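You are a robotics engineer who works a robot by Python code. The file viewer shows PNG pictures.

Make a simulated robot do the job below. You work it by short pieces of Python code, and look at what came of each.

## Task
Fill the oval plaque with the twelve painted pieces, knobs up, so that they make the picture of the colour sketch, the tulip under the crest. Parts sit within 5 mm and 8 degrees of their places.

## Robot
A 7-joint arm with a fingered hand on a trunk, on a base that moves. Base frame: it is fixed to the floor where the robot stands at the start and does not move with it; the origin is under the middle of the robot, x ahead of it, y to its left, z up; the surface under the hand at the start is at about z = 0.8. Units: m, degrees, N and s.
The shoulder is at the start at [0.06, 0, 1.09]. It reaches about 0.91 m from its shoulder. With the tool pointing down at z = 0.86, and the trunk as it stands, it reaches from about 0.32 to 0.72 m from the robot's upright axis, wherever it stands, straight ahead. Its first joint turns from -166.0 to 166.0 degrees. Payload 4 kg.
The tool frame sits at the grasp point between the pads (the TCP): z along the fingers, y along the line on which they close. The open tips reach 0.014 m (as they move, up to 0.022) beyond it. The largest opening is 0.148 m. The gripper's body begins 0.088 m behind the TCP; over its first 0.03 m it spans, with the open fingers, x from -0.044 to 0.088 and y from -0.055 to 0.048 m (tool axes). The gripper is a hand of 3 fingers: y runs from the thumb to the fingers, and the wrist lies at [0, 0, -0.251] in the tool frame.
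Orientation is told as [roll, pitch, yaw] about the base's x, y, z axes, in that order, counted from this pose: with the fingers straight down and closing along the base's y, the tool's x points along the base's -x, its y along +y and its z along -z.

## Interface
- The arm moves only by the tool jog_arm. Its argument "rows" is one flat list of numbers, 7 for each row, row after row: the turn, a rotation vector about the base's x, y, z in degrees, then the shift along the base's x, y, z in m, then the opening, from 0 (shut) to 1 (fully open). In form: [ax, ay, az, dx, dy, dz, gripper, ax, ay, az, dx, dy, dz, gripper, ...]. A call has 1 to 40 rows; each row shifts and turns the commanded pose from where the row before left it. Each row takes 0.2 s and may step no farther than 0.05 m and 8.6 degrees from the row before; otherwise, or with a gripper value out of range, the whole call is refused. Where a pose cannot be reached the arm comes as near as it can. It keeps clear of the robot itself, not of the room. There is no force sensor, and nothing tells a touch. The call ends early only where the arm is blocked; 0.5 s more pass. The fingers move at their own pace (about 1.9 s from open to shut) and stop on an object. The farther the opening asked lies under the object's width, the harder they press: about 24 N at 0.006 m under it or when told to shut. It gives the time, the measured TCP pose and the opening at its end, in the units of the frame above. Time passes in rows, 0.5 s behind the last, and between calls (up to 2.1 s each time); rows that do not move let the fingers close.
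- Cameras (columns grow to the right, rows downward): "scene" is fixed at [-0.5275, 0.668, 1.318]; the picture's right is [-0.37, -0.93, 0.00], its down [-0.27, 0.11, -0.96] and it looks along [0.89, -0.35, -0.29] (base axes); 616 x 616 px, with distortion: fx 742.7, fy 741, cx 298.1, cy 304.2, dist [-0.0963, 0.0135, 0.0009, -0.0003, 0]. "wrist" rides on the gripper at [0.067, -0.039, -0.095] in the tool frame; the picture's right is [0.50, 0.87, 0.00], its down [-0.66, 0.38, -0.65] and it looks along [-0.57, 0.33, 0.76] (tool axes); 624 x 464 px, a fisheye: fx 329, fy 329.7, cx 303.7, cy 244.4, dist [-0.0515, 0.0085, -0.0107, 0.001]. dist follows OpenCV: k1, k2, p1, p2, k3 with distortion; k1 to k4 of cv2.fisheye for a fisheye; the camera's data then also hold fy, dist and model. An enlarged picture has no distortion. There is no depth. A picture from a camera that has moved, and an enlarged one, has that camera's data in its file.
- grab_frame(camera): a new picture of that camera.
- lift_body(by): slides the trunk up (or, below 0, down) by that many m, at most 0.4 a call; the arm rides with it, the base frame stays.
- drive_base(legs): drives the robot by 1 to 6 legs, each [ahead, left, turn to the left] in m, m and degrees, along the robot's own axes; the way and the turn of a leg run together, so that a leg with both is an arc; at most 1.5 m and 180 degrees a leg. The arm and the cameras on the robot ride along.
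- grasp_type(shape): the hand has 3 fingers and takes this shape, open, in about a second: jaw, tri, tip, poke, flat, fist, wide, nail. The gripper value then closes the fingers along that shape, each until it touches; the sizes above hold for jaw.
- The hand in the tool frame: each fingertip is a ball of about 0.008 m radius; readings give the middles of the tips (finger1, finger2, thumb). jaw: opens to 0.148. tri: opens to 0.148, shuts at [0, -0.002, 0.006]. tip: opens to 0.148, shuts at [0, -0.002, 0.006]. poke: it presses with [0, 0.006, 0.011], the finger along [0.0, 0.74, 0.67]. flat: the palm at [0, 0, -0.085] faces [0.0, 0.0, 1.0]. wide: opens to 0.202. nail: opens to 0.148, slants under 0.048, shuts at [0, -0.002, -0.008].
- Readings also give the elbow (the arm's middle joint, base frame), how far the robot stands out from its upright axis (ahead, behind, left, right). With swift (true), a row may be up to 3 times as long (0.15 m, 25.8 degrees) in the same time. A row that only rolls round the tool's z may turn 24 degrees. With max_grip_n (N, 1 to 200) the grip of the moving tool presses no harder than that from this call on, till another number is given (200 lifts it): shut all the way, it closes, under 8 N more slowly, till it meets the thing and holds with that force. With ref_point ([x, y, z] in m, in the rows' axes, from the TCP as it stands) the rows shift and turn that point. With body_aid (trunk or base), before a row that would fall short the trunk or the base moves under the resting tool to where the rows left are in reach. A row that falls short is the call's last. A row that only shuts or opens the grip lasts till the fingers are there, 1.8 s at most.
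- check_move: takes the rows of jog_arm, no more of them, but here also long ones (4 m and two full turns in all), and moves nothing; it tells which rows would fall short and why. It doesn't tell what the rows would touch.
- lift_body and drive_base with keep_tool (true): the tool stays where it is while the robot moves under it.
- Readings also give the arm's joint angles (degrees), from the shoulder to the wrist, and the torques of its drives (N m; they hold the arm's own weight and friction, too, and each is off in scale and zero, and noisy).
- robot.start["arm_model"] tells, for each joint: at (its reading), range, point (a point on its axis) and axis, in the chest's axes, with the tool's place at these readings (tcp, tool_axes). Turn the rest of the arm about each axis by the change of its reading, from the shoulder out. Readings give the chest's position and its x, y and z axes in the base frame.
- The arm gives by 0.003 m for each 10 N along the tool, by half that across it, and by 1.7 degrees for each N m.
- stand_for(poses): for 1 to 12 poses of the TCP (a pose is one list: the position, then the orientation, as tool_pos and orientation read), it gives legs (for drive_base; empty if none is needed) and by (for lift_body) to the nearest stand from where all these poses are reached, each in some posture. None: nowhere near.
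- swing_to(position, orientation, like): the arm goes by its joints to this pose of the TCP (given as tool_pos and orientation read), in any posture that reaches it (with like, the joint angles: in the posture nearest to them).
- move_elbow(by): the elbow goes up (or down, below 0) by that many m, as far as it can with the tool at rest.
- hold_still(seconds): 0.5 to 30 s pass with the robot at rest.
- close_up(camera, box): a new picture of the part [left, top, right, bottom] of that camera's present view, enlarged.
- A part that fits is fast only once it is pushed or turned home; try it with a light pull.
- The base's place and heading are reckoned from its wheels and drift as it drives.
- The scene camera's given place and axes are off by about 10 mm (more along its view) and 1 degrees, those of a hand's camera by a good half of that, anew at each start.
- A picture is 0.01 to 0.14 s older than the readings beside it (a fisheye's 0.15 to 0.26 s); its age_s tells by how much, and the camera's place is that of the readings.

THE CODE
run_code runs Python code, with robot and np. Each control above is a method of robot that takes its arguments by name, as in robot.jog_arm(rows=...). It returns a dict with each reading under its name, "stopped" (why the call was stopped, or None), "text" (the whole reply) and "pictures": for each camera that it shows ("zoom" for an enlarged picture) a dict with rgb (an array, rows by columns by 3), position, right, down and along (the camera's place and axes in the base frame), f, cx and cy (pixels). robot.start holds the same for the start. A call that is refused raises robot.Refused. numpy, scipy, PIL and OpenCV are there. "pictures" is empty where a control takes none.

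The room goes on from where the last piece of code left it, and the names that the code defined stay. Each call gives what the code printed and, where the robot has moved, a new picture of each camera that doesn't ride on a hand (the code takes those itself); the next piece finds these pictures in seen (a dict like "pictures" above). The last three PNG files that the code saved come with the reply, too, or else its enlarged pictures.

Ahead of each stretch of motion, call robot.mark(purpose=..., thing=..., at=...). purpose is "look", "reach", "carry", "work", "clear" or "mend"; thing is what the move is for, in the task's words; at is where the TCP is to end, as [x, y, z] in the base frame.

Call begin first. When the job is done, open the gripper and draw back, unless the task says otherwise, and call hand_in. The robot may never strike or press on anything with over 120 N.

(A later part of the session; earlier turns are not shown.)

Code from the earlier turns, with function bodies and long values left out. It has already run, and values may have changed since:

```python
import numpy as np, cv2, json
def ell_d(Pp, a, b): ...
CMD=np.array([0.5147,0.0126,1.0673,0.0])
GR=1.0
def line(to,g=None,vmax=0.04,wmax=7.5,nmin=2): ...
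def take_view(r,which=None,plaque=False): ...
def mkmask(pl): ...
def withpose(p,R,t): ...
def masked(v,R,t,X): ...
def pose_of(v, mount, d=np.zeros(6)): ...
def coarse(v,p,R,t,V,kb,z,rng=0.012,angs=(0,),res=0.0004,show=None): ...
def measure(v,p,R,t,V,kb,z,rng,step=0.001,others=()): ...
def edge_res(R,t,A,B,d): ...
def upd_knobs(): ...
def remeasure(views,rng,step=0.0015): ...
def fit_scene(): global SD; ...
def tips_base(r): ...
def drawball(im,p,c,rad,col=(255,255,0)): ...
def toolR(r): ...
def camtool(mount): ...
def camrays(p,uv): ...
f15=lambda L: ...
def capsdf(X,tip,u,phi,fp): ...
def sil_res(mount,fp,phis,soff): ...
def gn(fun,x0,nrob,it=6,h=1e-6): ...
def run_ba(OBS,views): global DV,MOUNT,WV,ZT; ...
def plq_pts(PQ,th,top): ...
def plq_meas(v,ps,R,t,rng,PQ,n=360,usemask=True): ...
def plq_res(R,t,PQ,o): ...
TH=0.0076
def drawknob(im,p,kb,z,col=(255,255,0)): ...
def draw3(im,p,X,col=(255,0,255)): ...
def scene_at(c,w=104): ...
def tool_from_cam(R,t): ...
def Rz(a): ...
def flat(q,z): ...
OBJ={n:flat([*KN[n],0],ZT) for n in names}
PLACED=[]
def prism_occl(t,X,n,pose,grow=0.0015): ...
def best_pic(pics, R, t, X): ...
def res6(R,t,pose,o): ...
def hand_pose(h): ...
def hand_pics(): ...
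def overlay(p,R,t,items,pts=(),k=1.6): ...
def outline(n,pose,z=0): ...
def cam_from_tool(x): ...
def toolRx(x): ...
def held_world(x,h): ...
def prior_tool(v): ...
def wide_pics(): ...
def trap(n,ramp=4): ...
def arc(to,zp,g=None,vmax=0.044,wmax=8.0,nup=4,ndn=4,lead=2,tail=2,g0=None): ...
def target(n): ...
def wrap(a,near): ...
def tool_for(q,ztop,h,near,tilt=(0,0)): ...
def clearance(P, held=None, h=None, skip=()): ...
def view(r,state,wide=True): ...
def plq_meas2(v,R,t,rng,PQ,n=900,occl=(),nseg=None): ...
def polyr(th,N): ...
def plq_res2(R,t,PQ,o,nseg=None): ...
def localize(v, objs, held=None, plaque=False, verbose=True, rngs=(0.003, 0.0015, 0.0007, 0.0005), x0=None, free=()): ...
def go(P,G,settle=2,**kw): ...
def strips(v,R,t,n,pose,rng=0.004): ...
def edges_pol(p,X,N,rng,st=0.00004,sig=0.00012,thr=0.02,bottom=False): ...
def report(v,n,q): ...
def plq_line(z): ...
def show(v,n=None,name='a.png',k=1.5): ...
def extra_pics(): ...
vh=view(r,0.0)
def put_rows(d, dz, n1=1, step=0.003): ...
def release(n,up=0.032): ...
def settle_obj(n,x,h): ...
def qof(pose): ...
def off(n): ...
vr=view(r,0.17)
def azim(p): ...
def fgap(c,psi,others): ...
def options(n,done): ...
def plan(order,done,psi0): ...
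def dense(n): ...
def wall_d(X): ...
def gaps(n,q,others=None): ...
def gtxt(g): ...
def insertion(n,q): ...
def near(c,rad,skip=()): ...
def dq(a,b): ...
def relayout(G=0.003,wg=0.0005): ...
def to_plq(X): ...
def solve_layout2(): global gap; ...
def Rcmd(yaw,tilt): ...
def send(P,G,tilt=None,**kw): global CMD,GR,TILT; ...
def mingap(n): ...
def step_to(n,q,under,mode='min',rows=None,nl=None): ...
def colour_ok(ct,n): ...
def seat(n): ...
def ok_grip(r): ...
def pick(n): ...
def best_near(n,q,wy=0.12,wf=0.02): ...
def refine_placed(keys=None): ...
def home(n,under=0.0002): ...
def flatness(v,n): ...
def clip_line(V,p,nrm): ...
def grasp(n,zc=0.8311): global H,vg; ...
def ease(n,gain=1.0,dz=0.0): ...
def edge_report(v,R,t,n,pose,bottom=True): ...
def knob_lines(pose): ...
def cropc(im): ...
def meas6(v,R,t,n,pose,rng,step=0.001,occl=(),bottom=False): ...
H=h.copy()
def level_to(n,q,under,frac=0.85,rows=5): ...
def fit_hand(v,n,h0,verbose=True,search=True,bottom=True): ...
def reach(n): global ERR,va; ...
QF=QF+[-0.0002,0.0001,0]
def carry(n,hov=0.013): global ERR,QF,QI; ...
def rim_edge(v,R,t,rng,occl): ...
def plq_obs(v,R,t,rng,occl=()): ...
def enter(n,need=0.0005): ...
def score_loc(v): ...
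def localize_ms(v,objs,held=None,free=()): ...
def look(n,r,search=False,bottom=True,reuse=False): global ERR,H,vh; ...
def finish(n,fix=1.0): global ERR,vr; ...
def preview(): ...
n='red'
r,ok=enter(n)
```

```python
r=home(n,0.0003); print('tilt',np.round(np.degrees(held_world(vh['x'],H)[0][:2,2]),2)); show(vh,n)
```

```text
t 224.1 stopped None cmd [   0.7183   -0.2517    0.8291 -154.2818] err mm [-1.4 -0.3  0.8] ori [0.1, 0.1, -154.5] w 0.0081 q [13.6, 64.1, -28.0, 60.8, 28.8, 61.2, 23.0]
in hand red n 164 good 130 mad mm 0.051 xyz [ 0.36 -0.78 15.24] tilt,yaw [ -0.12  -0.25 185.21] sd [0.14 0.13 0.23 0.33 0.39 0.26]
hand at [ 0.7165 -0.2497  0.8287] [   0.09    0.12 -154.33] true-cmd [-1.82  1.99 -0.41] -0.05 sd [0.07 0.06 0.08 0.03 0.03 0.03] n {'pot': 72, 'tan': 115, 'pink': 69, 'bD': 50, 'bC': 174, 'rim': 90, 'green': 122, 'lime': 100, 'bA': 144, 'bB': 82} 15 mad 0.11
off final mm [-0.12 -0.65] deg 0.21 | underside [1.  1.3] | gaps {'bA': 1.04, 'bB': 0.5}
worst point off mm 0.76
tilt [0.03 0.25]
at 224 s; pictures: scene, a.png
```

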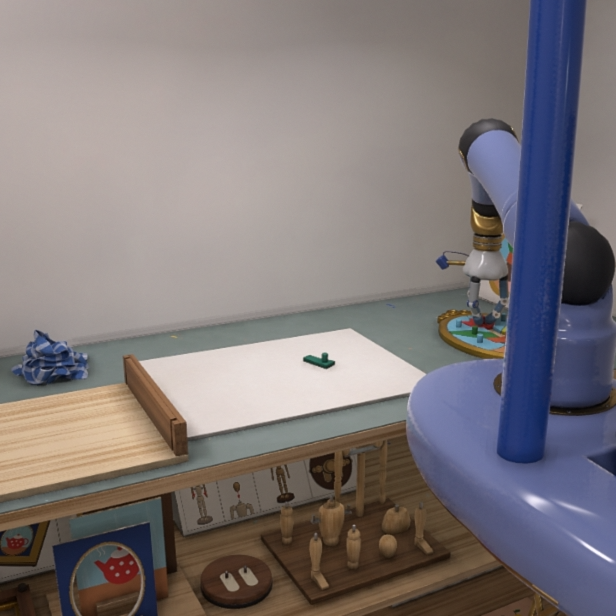

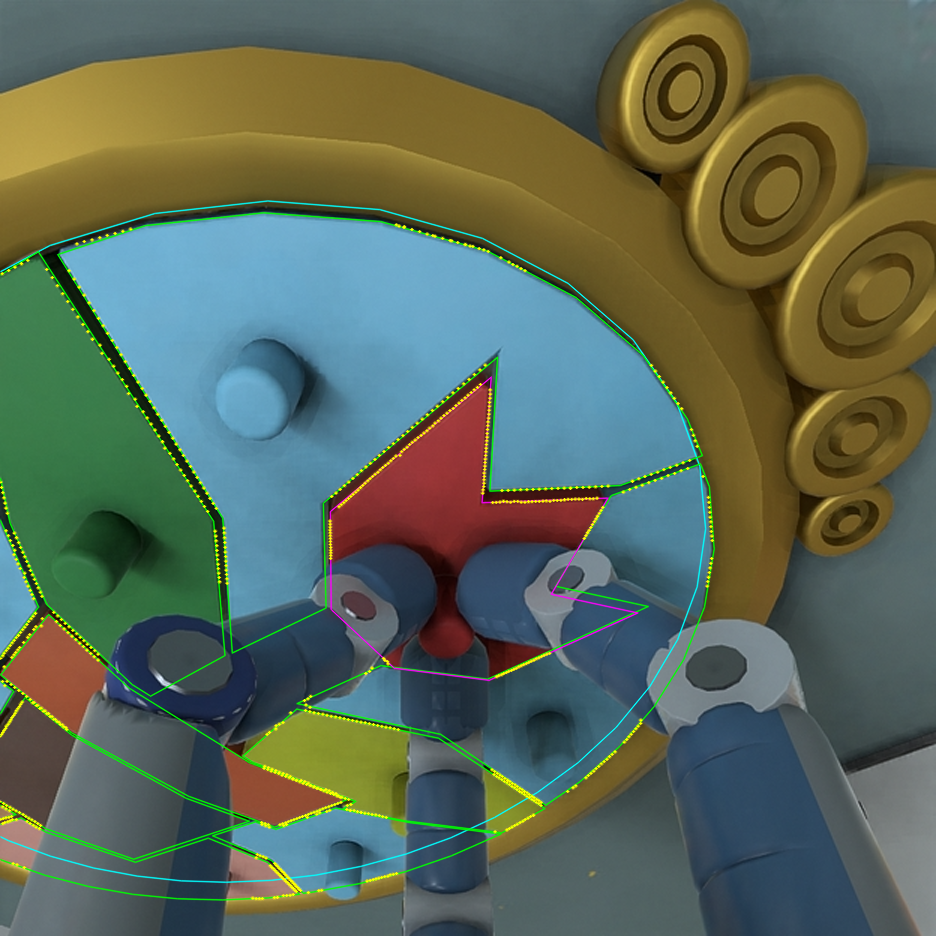

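```python
r=finish(n,fix=0.3); flatness(vr,n); show(vr); ZP=refine_placed(); ZF=ZP-TH; preview()
```

```text
t 227.0 stopped None cmd [   0.7183   -0.2515    0.8601 -154.3452] err mm [ 0.2 -1.4  2. ] ori [0.1, 0.1, -154.5] w 0.0245 q [12.6, 61.6, -30.4, 60.5, 29.5, 64.7, 22.7]
hand at [ 0.7169 -0.2502  0.861 ] [   0.09    0.14 -154.37] true-cmd [-1.44  1.23  0.84] -0.02 sd [0.07 0.07 0.1  0.04 0.04 0.03] n {'pot': 32, 'tan': 79, 'pink': 37, 'bD': 76, 'bC': 168, 'rim': 92, 'green': 127, 'lime': 82, 'bA': 141, 'bB': 113} 0 mad 0.103
hand at [ 0.7169 -0.2502  0.8609] [   0.08    0.12 -154.36] true-cmd [-1.41  1.23  0.82] -0.02 sd [0.07 0.07 0.1  0.04 0.04 0.03] n {'pot': 32, 'tan': 78, 'pink': 41, 'bD': 82, 'bC': 168, 'rim': 95, 'green': 127, 'lime': 81, 'bA': 142, 'bB': 111, 'red': 101} 0 mad 0.107
   red moved [ 0.1  -0.33] -0.19 sd [0.13 0.14 0.28]
red lies: off nominal (array([ 0.81, -1.06]), np.float64(-0.38)) off final [-0.   -0.89 -0.01] {'bA': 0.63, 'bB': 0.2}
  flat? red n 199 dz 0.93 tilt [-0.22  0.77] sd [0.42 0.58 0.42]
joint: mad 0.054 top z 0.81226 ZP 0.81227
   pot change [ 0.    0.   -0.03] off nominal (array([ 0.32, -0.19]), np.float64(-0.44))
   tan change [ 0.01 -0.   -0.  ] off nominal (array([0.02, 0.01]), np.float64(-0.07))
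   pink change [-0.    0.01 -0.01] off nominal (array([-0.04, -0.67]), np.float64(0.28))
   bD change [ 0.01  0.02 -0.01] off nominal (array([ 0.81, -0.41]), np.float64(-0.27))
   bC change [ 0.   -0.05  0.  ] off nominal (array([0.06, 1.03]), np.float64(-0.31))
   rim change [ 0.01  0.03 -0.02] off nominal (array([ 0.17, -0.15]), np.float64(0.37))
   green change [-0.05 -0.04 -0.04] off nominal (array([0.31, 0.27]), np.float64(0.3))
   lime change [-0.    0.02  0.09] off nominal (array([ 0.08, -0.74]), np.float64(0.2))
   bA change [ 0.1  -0.05 -0.09] off nominal (array([ 1.29, -0.25]), np.float64(-0.3))
   bB change [-0.08 -0.07  0.03] off nominal (array([ 0.15, -0.23]), np.float64(-0.26))
   red change [-0.04 -0.06 -0.01] off nominal (array([ 0.78, -1.12]), np.float64(-0.39))
   pot {'tan': 1.21, 'pink': 1.69, 'bD': 1.2, 'bC': 2.9, 'rim': 0.71}
   tan {'wall': 1.23, 'pot': 1.21, 'pink': 2.23, 'bC': 1.13}
   pink {'wall': 0.62, 'pot': 1.69, 'tan': 2.23, 'bD': 1.81}
   bD {'wall': 0.49, 'pot': 1.2, 'pink': 1.81, 'rim': 0.89, 'lime': 0.42}
   bC {'wall': -0.03, 'pot': 2.9, 'tan': 1.13, 'rim': 1.74, 'green': 1.64}
   rim {'pot': 0.71, 'bD': 0.89, 'bC': 1.74, 'green': 1.61, 'lime': 0.63}
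   green {'wall': 0.41, 'bC': 1.64, 'rim': 1.61, 'bA': 1.89}
   lime {'wall': 0.45, 'bD': 0.42, 'rim': 0.63, 'bB': 1.24}
   bA {'wall': 0.17, 'green': 1.89, 'bB': 1.49, 'red': 0.72}
   bB {'wall': 0.81, 'lime': 1.24, 'bA': 1.49, 'red': 0.16}
   red {'bA': 0.72, 'bB': 0.16}
stem [ 0.53 -0.2   0.26] {'green': 1.62, 'bA': 1.29, 'lime': 1.72, 'red': 1.64, 'bB': 0.61, 'rim': 1.61}
at 227 s; pictures: scene, a.png
```

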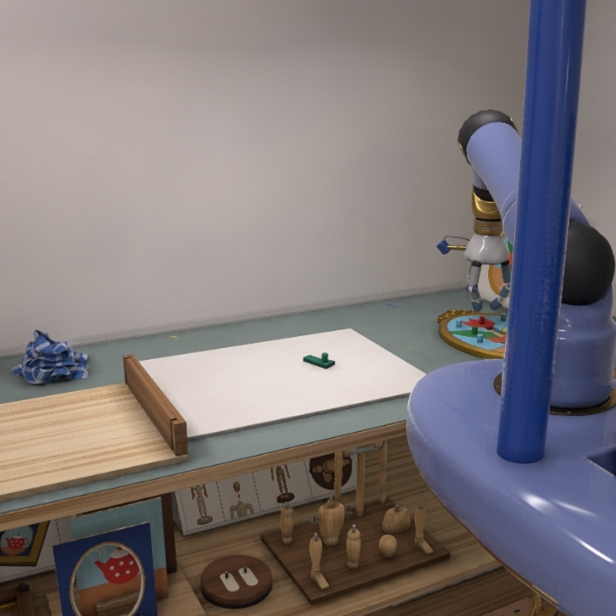

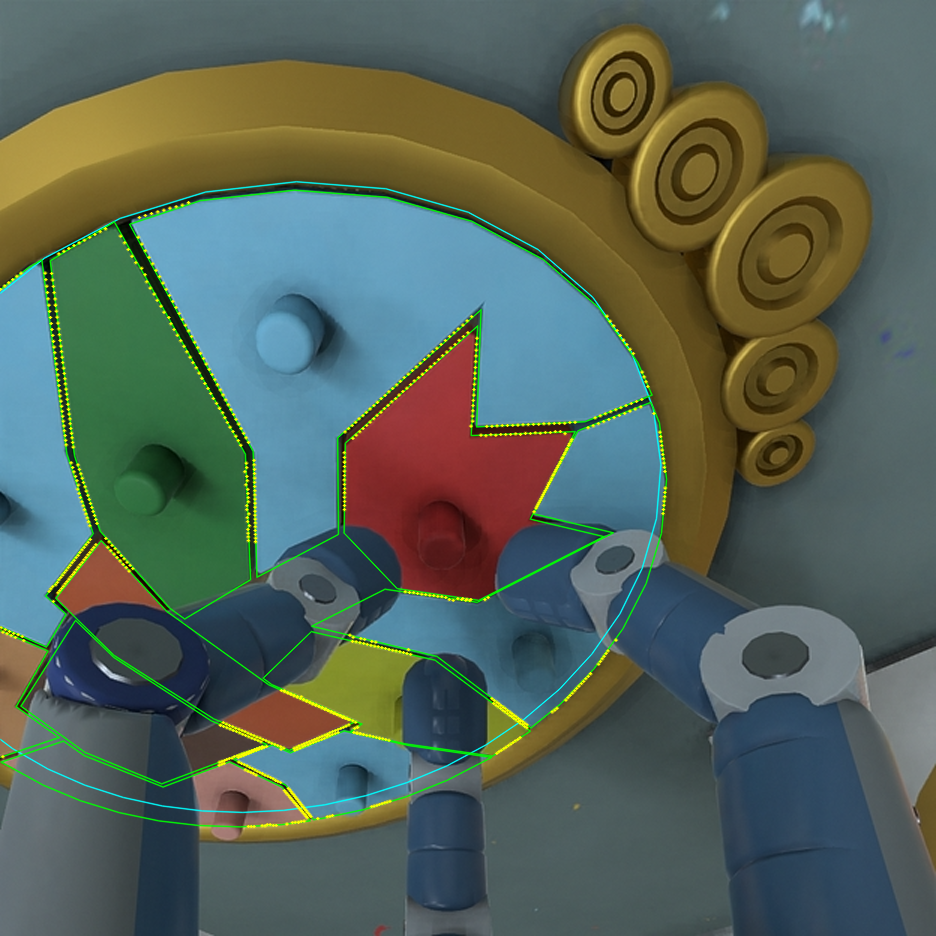

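```python
z=robot.close_up(camera='wrist',box=[190,120,450,340]); 
from PIL import Image
Image.fromarray(z['pictures']['zoom']['rgb']).resize((1040,880),Image.LANCZOS).save('z.png')
for m in ['bA','bB','green','lime','red']: flatness(vr,m)
print(TH)
```

```text
flat? bA n 274 dz -0.05 tilt [-0.94  0.19] sd [0.29 0.65 0.45]
  flat? bB n 207 dz 0.52 tilt [-0.13 -0.82] sd [0.32 0.17 0.39]
  flat? green n 219 dz -1.29 tilt [-0.55  1.46] sd [0.87 0.66 0.9 ]
  flat? lime n 139 dz 1.21 tilt [-0.01 -0.2 ] sd [1.04 1.07 0.56]
  flat? red n 199 dz 0.89 tilt [-0.21  0.78] sd [0.42 0.58 0.42]
0.0076
at 227 s; pictures: z.png
```

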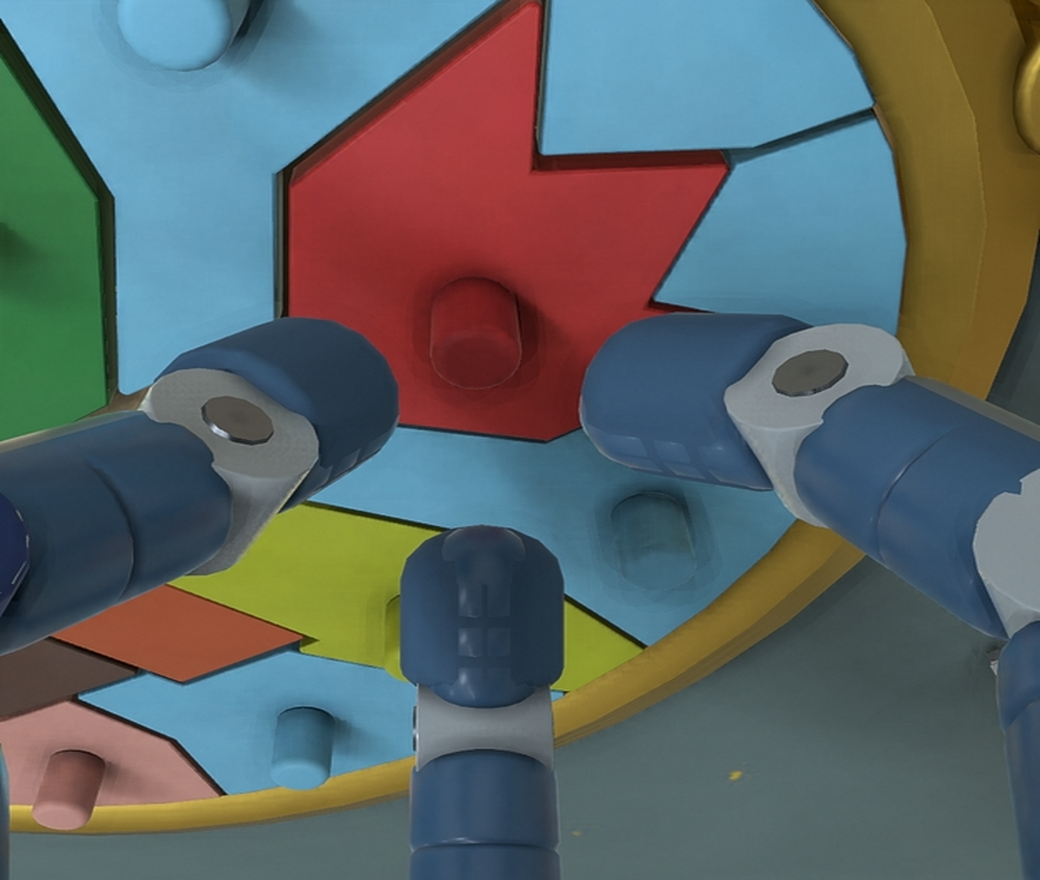

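```python
n='stem'; r=pick(n); show(vh,n)
```

```text
16 (np.float64(0.0119), ('finger-knob', 'stem', 15))
t 230.7 stopped None cmd [   0.6387    0.1507    0.8529 -135.    ] err mm [-0.6  0.1  1.7] ori [0.3, -0.1, -135.5] w 0.0246 q [-34.6, 41.7, -25.6, 100.9, 24.6, 42.9, 41.8]
hand at [0.6382 0.1515 0.8524] [   0.2    -0.03 -135.14] true-cmd [-0.42  0.84 -0.49] -0.14 sd [0.31 0.5  0.78 0.12 0.12 0.21] n {'stem': 68}  mad 0.055
knob from tool axis mm [  0.92   0.66 -37.81]
t 233.3 stopped None cmd [   0.6395    0.1518    0.8311 -135.    ] err mm [-0.4  0.2  1.1] ori [0.3, -0.1, -135.5] w 0.0078 q [-33.6, 44.3, -24.2, 100.6, 25.8, 40.6, 41.1]
[[0.0104, 0.0053, 0.0057], [-0.0111, 0.0058, 0.0058], [0.0003, -0.0114, 0.0059]]
in hand stem n 142 good 126 mad mm 0.03 xyz [-0.71 -0.86 16.16] tilt,yaw [ -0.54  -0.95 133.81] sd [0.35 0.24 0.53 0.72 1.07 0.61]
final-nominal [ 0.53 -0.2   0.26] {'rim': 1.61, 'green': 1.62, 'lime': 1.72, 'bA': 1.28, 'bB': 0.61, 'red': 1.63} 
insert-final [-0.54  0.22 -0.33] {'rim': 1.16, 'green': 1.36, 'lime': 1.98, 'bA': 1.34, 'bB': 1.07, 'red': 2.13}
20 (np.float64(0.0097), ('finger-knob', 'rim', 19))
t 237.8 stopped None cmd [   0.647    -0.2501    0.8414 -160.4794] err mm [1.1 0.2 0.7] ori [0.0, 0.0, -160.6] w 0.0083 q [10.9, 53.6, -30.9, 82.6, 31.4, 52.6, 19.8]
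in hand stem n 138 good 105 mad mm 0.037 xyz [-0.44 -0.4  16.14] tilt,yaw [  2.06   0.19 135.16] sd [0.36 0.25 0.53 0.8  1.11 0.65]
hand at [ 0.6463 -0.248   0.8403] [  -0.07   -0.09 -160.56] true-cmd [-0.76  2.16 -1.09] -0.08 sd [0.05 0.05 0.04 0.04 0.03 0.03] n {'pot': 45, 'tan': 64, 'pink': 56, 'bD': 52, 'bC': 174, 'rim': 67, 'green': 123, 'lime': 36, 'bA': 216, 'bB': 160, 'red': 168} 0 mad 0.089
off final mm [-0.07  0.76] deg 0.95 | underside [11.1 12.5] | gaps {'rim': 1.4, 'green': 0.75, 'lime': 2.32, 'bA': -0.16, 'bB': 1.62, 'red': 1.6}
piece tilt [ 0.62 -2.04]
at 238 s; pictures: scene, r.png, g.png, a.png
```

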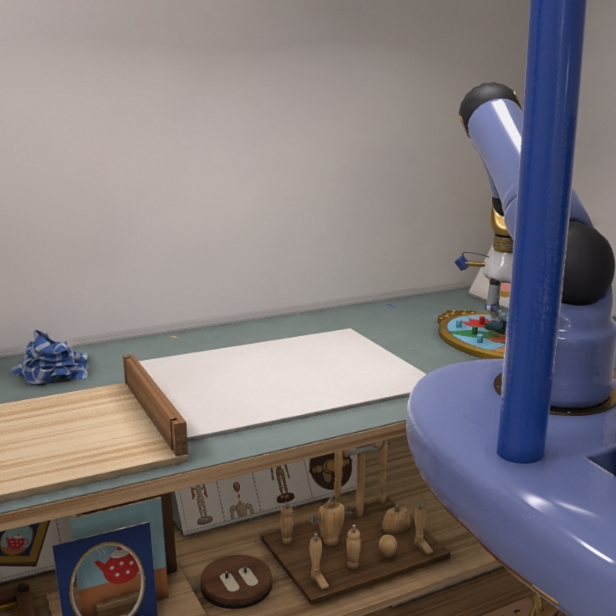

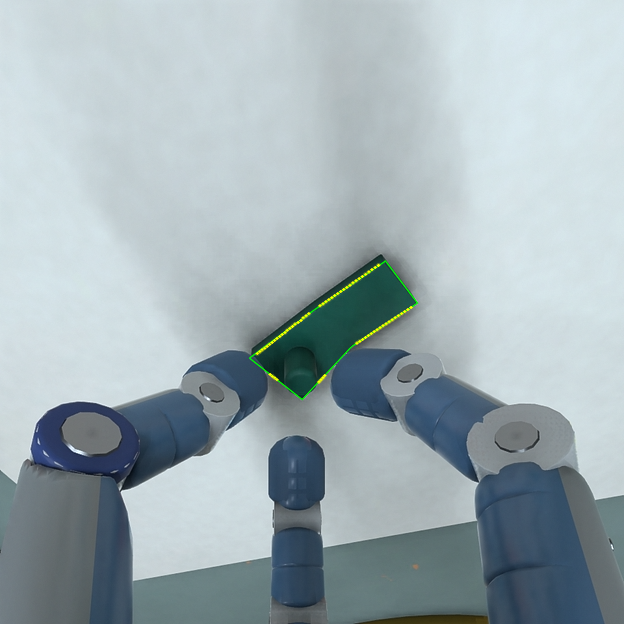

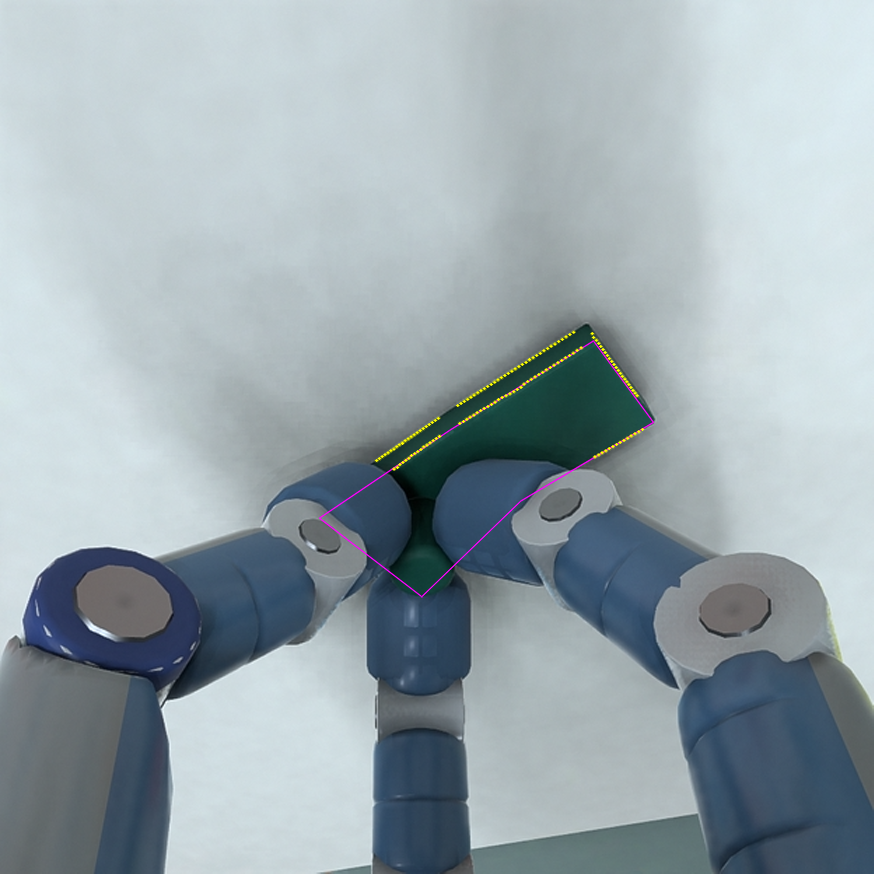

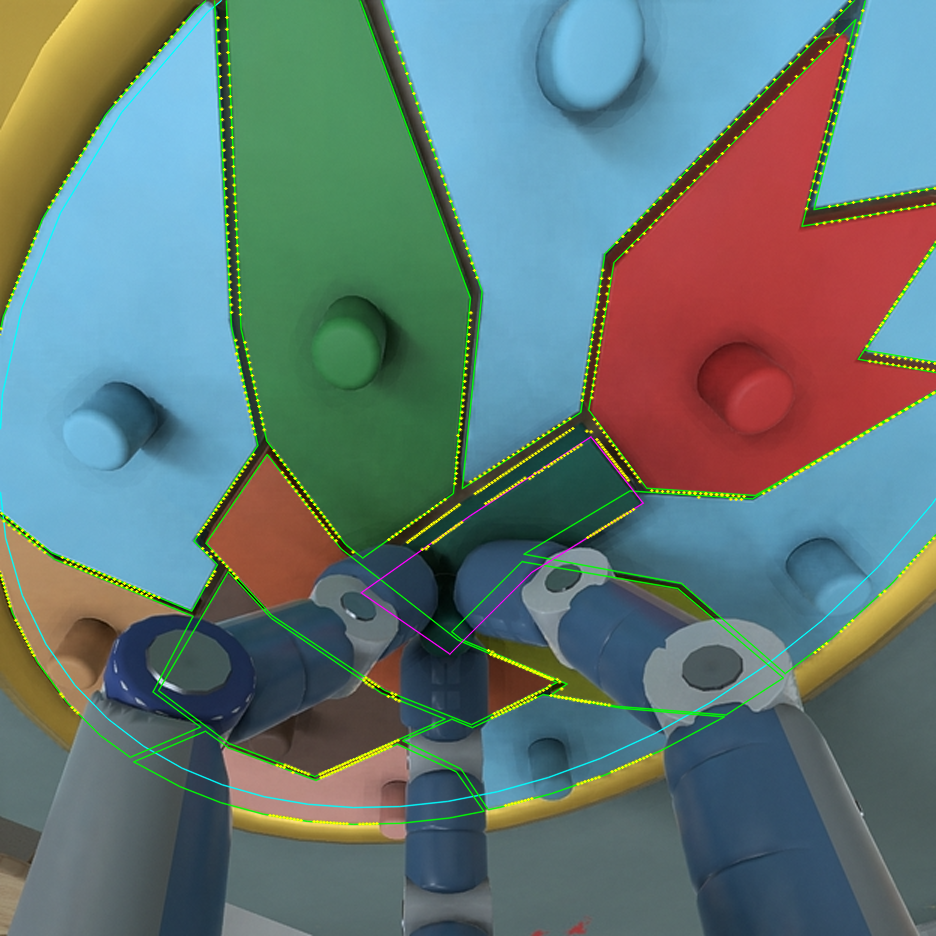

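```python
r,ok=enter(n); print(ok,'tilt',np.round(np.degrees(held_world(vh['x'],H)[0][:2,2]),2)); show(vh,n)
```

```text
shift [-0.47 -0.52 -1.27] {'rim': 1.16, 'green': 1.34, 'lime': 2.0, 'bA': 1.31, 'bB': 1.09, 'red': 2.13}
t 239.1 stopped None cmd [   0.6467   -0.2504    0.8393 -161.7454] err mm [0.1 1.1 1. ] ori [0.0, 0.0, -162.3] w 0.0071 q [10.7, 53.7, -31.1, 82.9, 31.8, 52.3, 21.0]
in hand stem n 141 good 111 mad mm 0.036 xyz [-0.39 -0.33 15.93] tilt,yaw [  0.91   1.15 134.16] sd [0.34 0.25 0.53 0.75 1.09 0.65]
hand at [ 0.6456 -0.2476  0.839 ] [   0.     -0.05 -162.04] true-cmd [-1.18  2.88 -0.28] -0.29 sd [0.05 0.06 0.04 0.04 0.03 0.03] n {'pot': 42, 'tan': 60, 'pink': 63, 'bD': 56, 'bC': 168, 'rim': 73, 'green': 122, 'lime': 38, 'bA': 217, 'bB': 161, 'red': 175} 0 mad 0.089
off final mm [-0.36  0.9 ] deg -1.53 | underside [10.4 11.6] | gaps {'rim': 1.11, 'green': 0.43, 'lime': 2.34, 'bA': 1.0, 'bB': 1.15, 'red': 1.8}
False tilt [-0.76 -1.2 ]
at 239 s; pictures: scene, a.png
```

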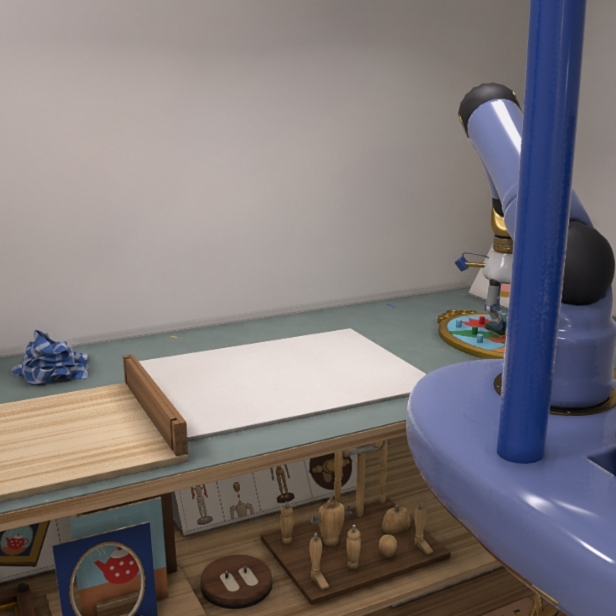

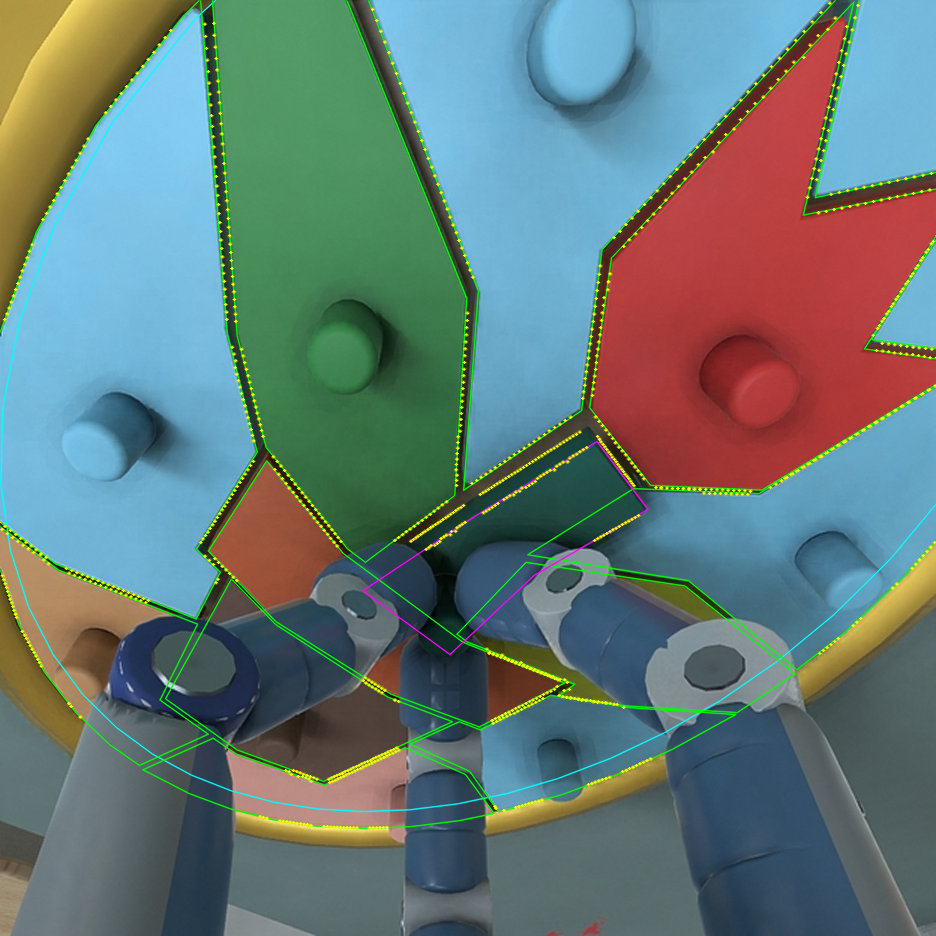

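```python
r=step_to(n,best_near(n,vh['q'],wy=0.3,wf=0),0.003,rows=7,nl=2); print('tilt',np.round(np.degrees(held_world(vh['x'],H)[0][:2,2]),2)); show(vh,n)
```

```text
shift [ 0.01 -0.54  0.47] {'rim': 1.18, 'green': 1.06, 'lime': 1.91, 'bA': 1.4, 'bB': 0.97, 'red': 1.84}
t 241.0 stopped None cmd [   0.6468   -0.2508    0.832  -161.2794] err mm [0.6 1.2 0.5] ori [0.0, 0.0, -161.7] w 0.007 q [11.0, 54.4, -30.7, 82.8, 31.9, 51.6, 20.4]
in hand stem n 64 good 43 mad mm 0.069 xyz [-0.42 -0.28 15.91] tilt,yaw [  0.86   1.16 133.92] sd [0.38 0.25 0.28 0.55 0.68 0.56]
hand at [ 0.646  -0.2477  0.8319] [   0.     -0.04 -161.55] true-cmd [-0.76  3.03 -0.03] -0.27 sd [0.04 0.05 0.04 0.04 0.03 0.03] n {'pot': 46, 'tan': 59, 'pink': 60, 'bD': 54, 'bC': 164, 'rim': 68, 'green': 116, 'lime': 37, 'bA': 216, 'bB': 156, 'red': 170} 0 mad 0.09
off final mm [0.07 0.66] deg -1.29 | underside [3.3 4.6] | gaps {'rim': 1.55, 'green': 0.69, 'lime': 2.07, 'bA': 1.13, 'bB': 0.94, 'red': 1.4}
tilt [-0.79 -1.17]
at 241 s; pictures: scene, a.png
```

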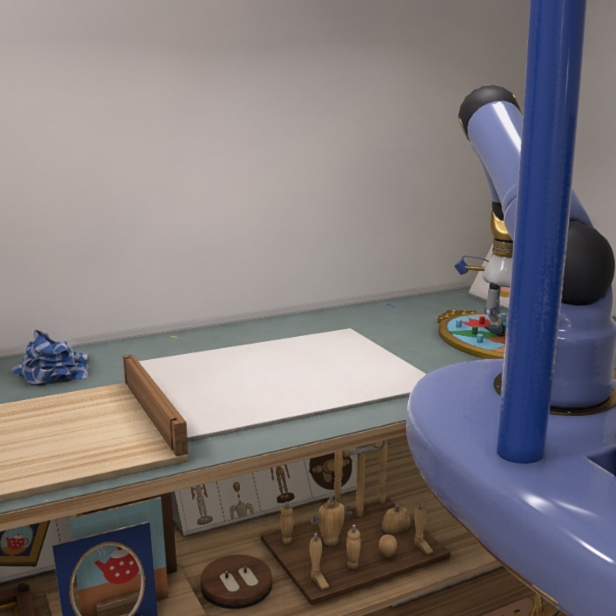

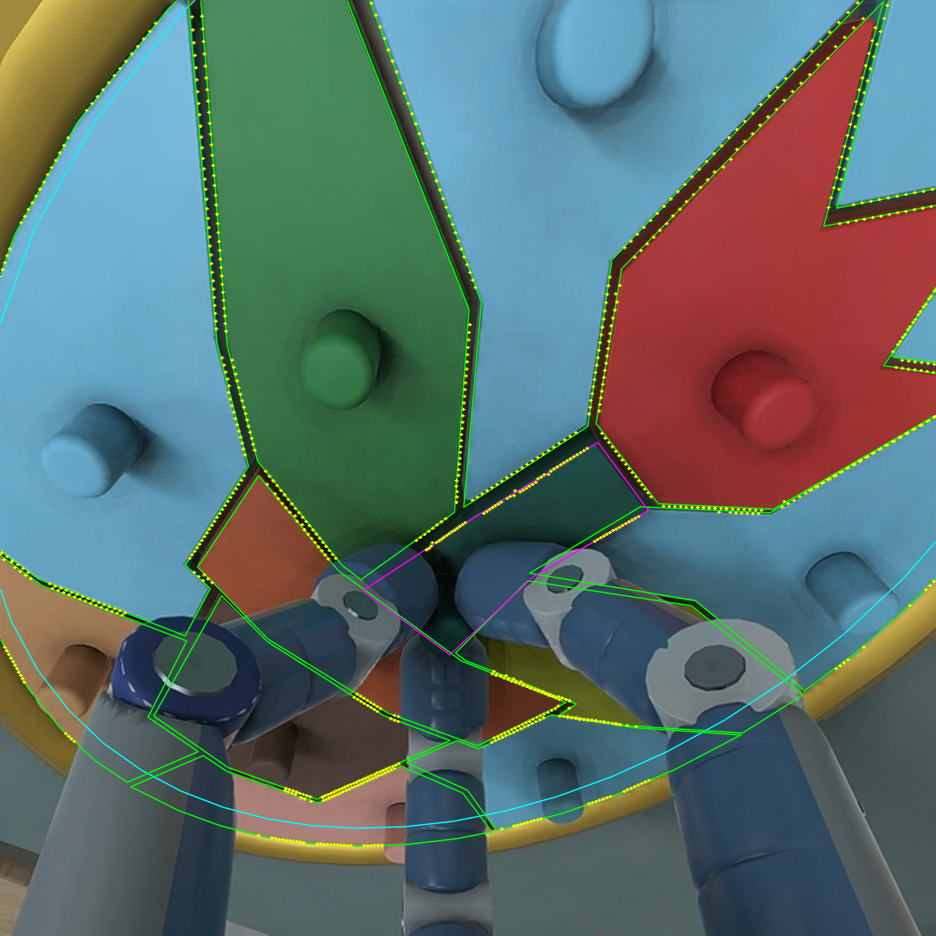

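```python
QF=QF-0.4*dq(QF,vh['q']); r=home(n,0.0006); print('tilt',np.round(np.degrees(held_world(vh['x'],H)[0][:2,2]),2)); show(vh,n)
```

```text
t 242.7 stopped None cmd [   0.6467   -0.251     0.8286 -160.5068] err mm [ 0.5 -0.6  0.3] ori [0.0, 0.0, -160.9] w 0.007 q [11.4, 54.8, -30.3, 82.5, 31.9, 51.4, 19.6]
in hand stem n 65 good 48 mad mm 0.073 xyz [-0.31 -0.5  15.92] tilt,yaw [  0.48   1.25 134.87] sd [0.38 0.24 0.28 0.58 0.68 0.55]
hand at [ 0.6458 -0.2491  0.8286] [  -0.01   -0.06 -160.76] true-cmd [-0.97  1.91  0.01] -0.25 sd [0.04 0.05 0.04 0.04 0.03 0.03] n {'pot': 48, 'tan': 65, 'pink': 58, 'bD': 55, 'bC': 166, 'rim': 66, 'green': 115, 'lime': 38, 'bA': 213, 'bB': 158, 'red': 171} 0 mad 0.094
off final mm [-0.13 -0.8 ] deg 0.97 | underside [-0.   1.3] | gaps {'rim': 1.37, 'green': 2.17, 'lime': 1.19, 'bA': 1.49, 'bB': 0.3, 'red': 1.75}
worst point off mm 1.08
tilt [-0.97 -0.85]
at 243 s; pictures: scene, a.png
```

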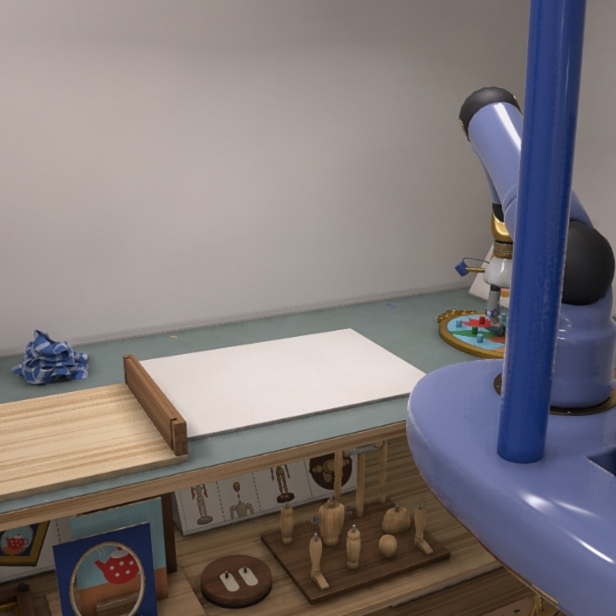

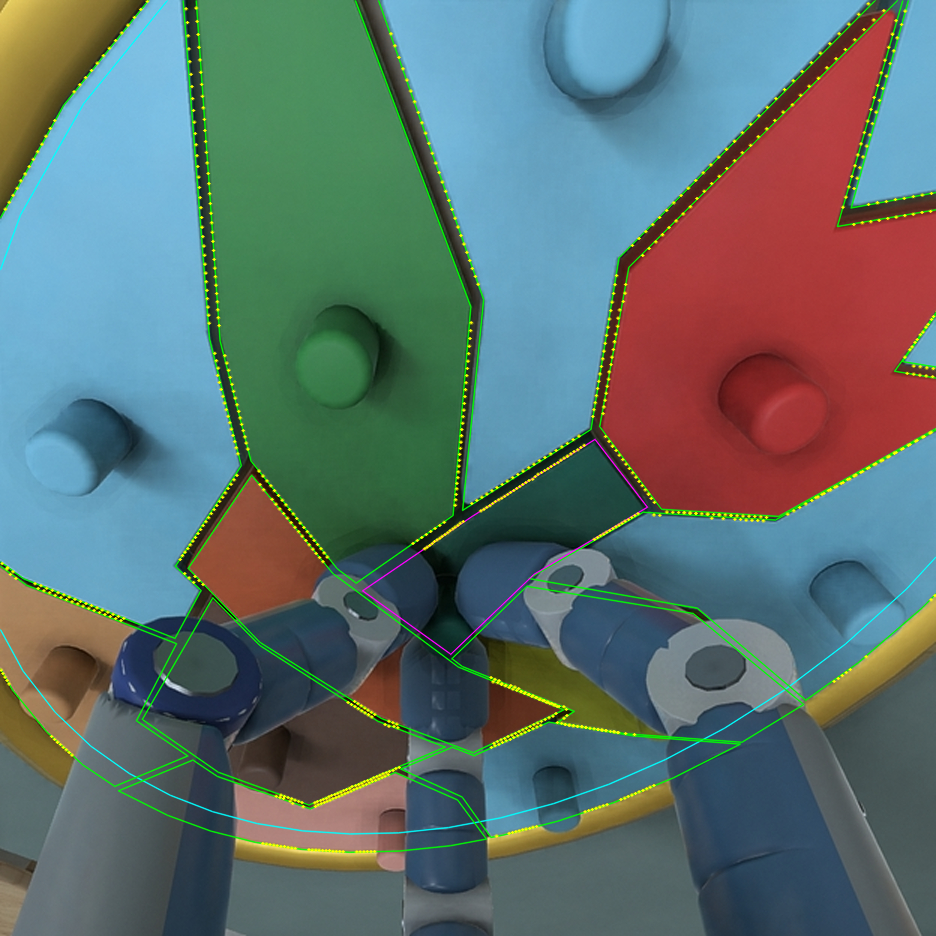

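```python
x=vh['x']; R=toolRx(x)
for m in PLACED:
    d=R.T@(OBJ[m][1]-x[:3]); 
    if np.linalg.norm(d[:2])<0.07: print(m,np.round(d*1000,1))
```

```text
rim [-25.4 -16.9  16.3]
green [ 37.2 -42.   16.3]
lime [ 1.1 61.  16.3]
at 243 s; pictures: none, as the robot has not moved
```

```python
r=finish(n,fix=0.0); flatness(vr,n); show(vr); ZP=refine_placed(); ZF=ZP-TH
```

```text
t 245.3 stopped None cmd [   0.6467   -0.251     0.8599 -160.5068] err mm [ 0.1 -0.8  0.9] ori [0.0, 0.0, -160.9] w 0.0255 q [10.7, 51.6, -31.5, 82.6, 30.3, 54.4, 20.6]
hand at [ 0.6455 -0.249   0.8599] [  -0.06   -0.08 -160.73] true-cmd [-1.24  1.97  0.01] -0.22 sd [0.06 0.07 0.04 0.05 0.03 0.03] n {'pot': 59, 'tan': 58, 'pink': 84, 'bD': 71, 'bC': 179, 'rim': 80, 'green': 128, 'lime': 46, 'bA': 214, 'bB': 163, 'red': 168} 0 mad 0.116
hand at [ 0.6455 -0.249   0.8599] [  -0.06   -0.08 -160.73] true-cmd [-1.24  1.97  0.01] -0.22 sd [0.06 0.07 0.04 0.05 0.03 0.03] n {'pot': 59, 'tan': 58, 'pink': 84, 'bD': 71, 'bC': 179, 'rim': 77, 'green': 128, 'lime': 43, 'bA': 214, 'bB': 163, 'red': 168, 'stem': 81} 0 mad 0.114
   stem moved [-0.91 -0.59] -0.14 sd [0.21 0.12 0.27]
stem lies: off nominal (array([-0.48, -1.33]), np.float64(0.58)) off final [-1.03 -1.39  0.83] {'rim': 0.45, 'green': 2.83, 'lime': 0.85, 'bA': 2.26, 'bB': 0.05, 'red': 2.69}
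  flat? stem n 144 dz 1.06 tilt [-0.72 -0.6 ] sd [1.65 1.88 1.85]
joint: mad 0.063 top z 0.81226 ZP 0.81226
   pot change [-0.   -0.01  0.01] off nominal (array([ 0.32, -0.2 ]), np.float64(-0.43))
   tan change [ 0.01 -0.01 -0.02] off nominal (array([0.04, 0.  ]), np.float64(-0.09))
   pink change [0.01 0.01 0.  ] off nominal (array([-0.03, -0.66]), np.float64(0.29))
   bD change [0.   0.01 0.01] off nominal (array([ 0.81, -0.4 ]), np.float64(-0.26))
   bC change [-0.02 -0.04  0.02] off nominal (array([0.04, 0.99]), np.float64(-0.29))
   rim change [-0.   -0.03  0.  ] off nominal (array([ 0.17, -0.18]), np.float64(0.37))
   green change [-0.04  0.08 -0.05] off nominal (array([0.27, 0.35]), np.float64(0.25))
   lime change [-0.01 -0.02  0.06] off nominal (array([ 0.07, -0.76]), np.float64(0.26))
   bA change [-0.04  0.04 -0.02] off nominal (array([ 1.25, -0.21]), np.float64(-0.32))
   bB change [-0.04 -0.19  0.2 ] off nominal (array([ 0.11, -0.41]), np.float64(-0.06))
   red change [-0.13 -0.1   0.16] off nominal (array([ 0.65, -1.22]), np.float64(-0.23))
   stem change [-0.04  0.02  0.01] off nominal (array([-0.52, -1.31]), np.float64(0.59))
   pot {'tan': 1.22, 'pink': 1.68, 'bD': 1.19, 'bC': 2.86, 'rim': 0.71}
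   tan {'wall': 1.23, 'pot': 1.22, 'pink': 2.22, 'bC': 1.09}
   pink {'wall': 0.63, 'pot': 1.68, 'tan': 2.22, 'bD': 1.81}
   bD {'wall': 0.51, 'pot': 1.19, 'pink': 1.81, 'rim': 0.88, 'lime': 0.37}
   bC {'wall': 0.01, 'pot': 2.86, 'tan': 1.09, 'rim': 1.74, 'green': 1.59}
   rim {'pot': 0.71, 'bD': 0.88, 'bC': 1.74, 'green': 1.52, 'lime': 0.58, 'stem': 0.41}
   green {'wall': 0.36, 'bC': 1.59, 'rim': 1.52, 'bA': 1.91, 'stem': 2.89}
   lime {'wall': 0.45, 'bD': 0.37, 'rim': 0.58, 'bB': 1.26, 'stem': 0.92}
   bA {'wall': 0.23, 'green': 1.91, 'bB': 1.57, 'red': 0.83, 'stem': 2.29}
   bB {'wall': 0.84, 'lime': 1.26, 'bA': 1.57, 'red': 0.16, 'stem': 0.44}
   red {'bA': 0.83, 'bB': 0.16, 'stem': 2.59}
   stem {'rim': 0.41, 'green': 2.89, 'lime': 0.92, 'bA': 2.29, 'bB': 0.44, 'red': 2.59}
at 245 s; pictures: scene, a.png
```

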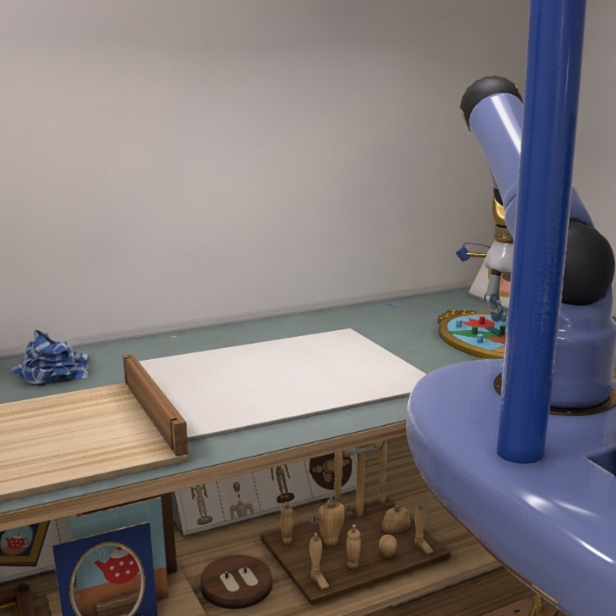

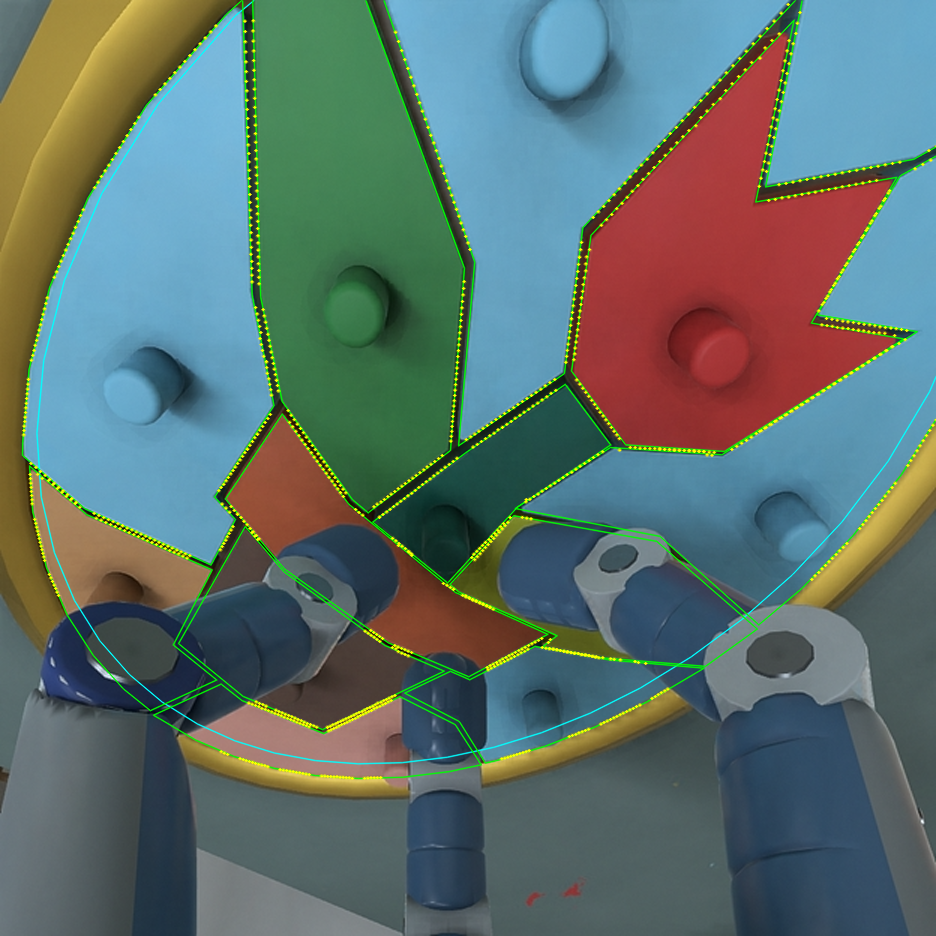

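```python
z=robot.close_up(camera='wrist',box=[190,140,410,340]); 
Image.fromarray(z['pictures']['zoom']['rgb']).resize((1000,909),Image.LANCZOS).save('z.png')
print(robot.check_move(rows=[0,0,0,-0.03,0.0,0.13,1.0])['text'])
```

```text
every row is in reach
fingertips at the last pose, as now bent (base frame): [[0.638, -0.255, 0.985], [0.604, -0.266, 0.985], [0.61, -0.231, 0.985]]
at 245 s; pictures: scene, z.png
```

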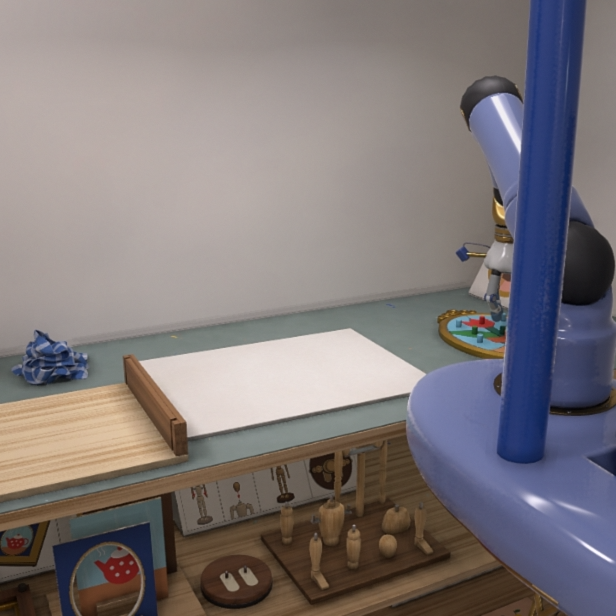

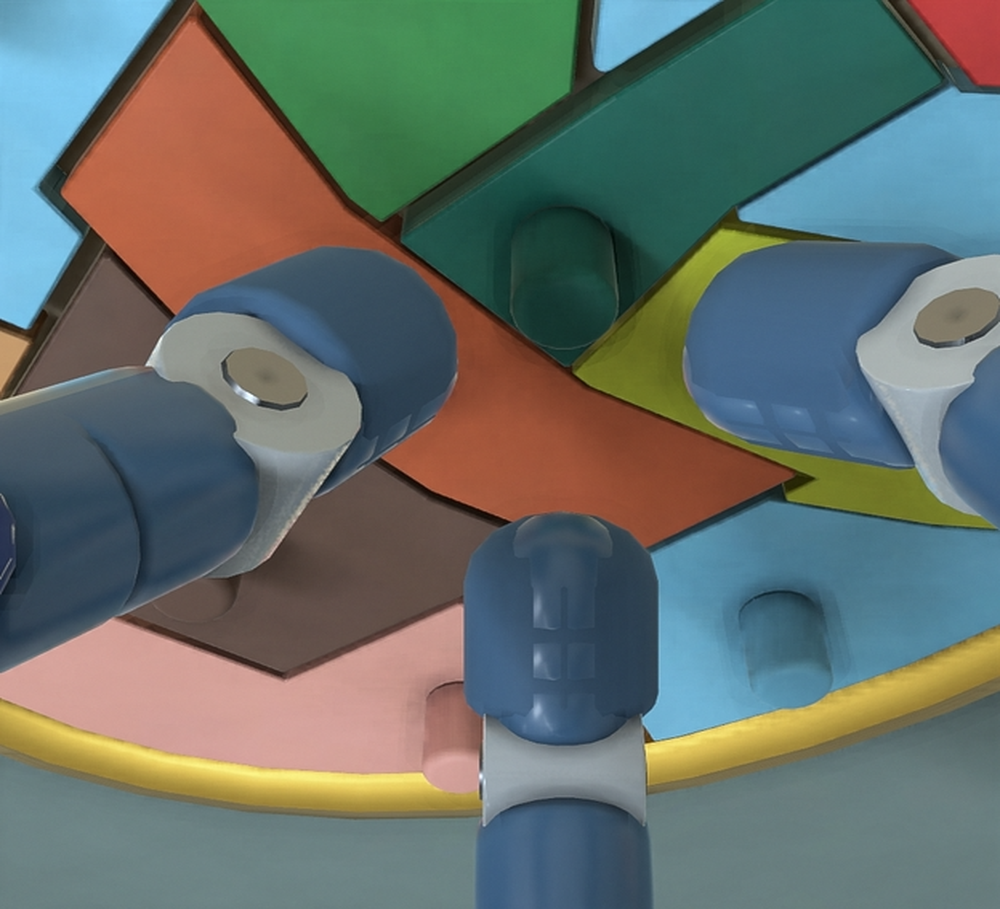

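```python
T=np.array([0.635,-0.17,1.0,CMD[3]])
print(robot.check_move(rows=[0,0,0,*[float(v) for v in (T-CMD)[:3]],1.0])['text'])
P,G=line(T,1.0,vmax=0.03,nmin=8); G=[GR]+G[:-2]+[1.0]
robot.mark(purpose='clear',thing='the filled plaque',at=[float(v) for v in T[:3]])
r=go(P,G)
w=robot.grab_frame(camera='wrist')['pictures']['wrist']['rgb']
Image.fromarray(w).resize((1248,928),Image.LANCZOS).save('w.png')
```

```text
every row is in reach
fingertips at the last pose, as now bent (base frame): [[0.656, -0.174, 0.995], [0.622, -0.185, 0.995], [0.629, -0.15, 0.995]]
t 248.0 stopped None cmd [   0.635    -0.17      1.     -160.5068] err mm [-1.   0.4  0.3] ori [0.0, 0.0, -160.9] w 0.1442 q [-4.0, 33.4, -38.9, 89.2, 22.4, 65.4, 31.1]
at 248 s; pictures: scene, w.png
```

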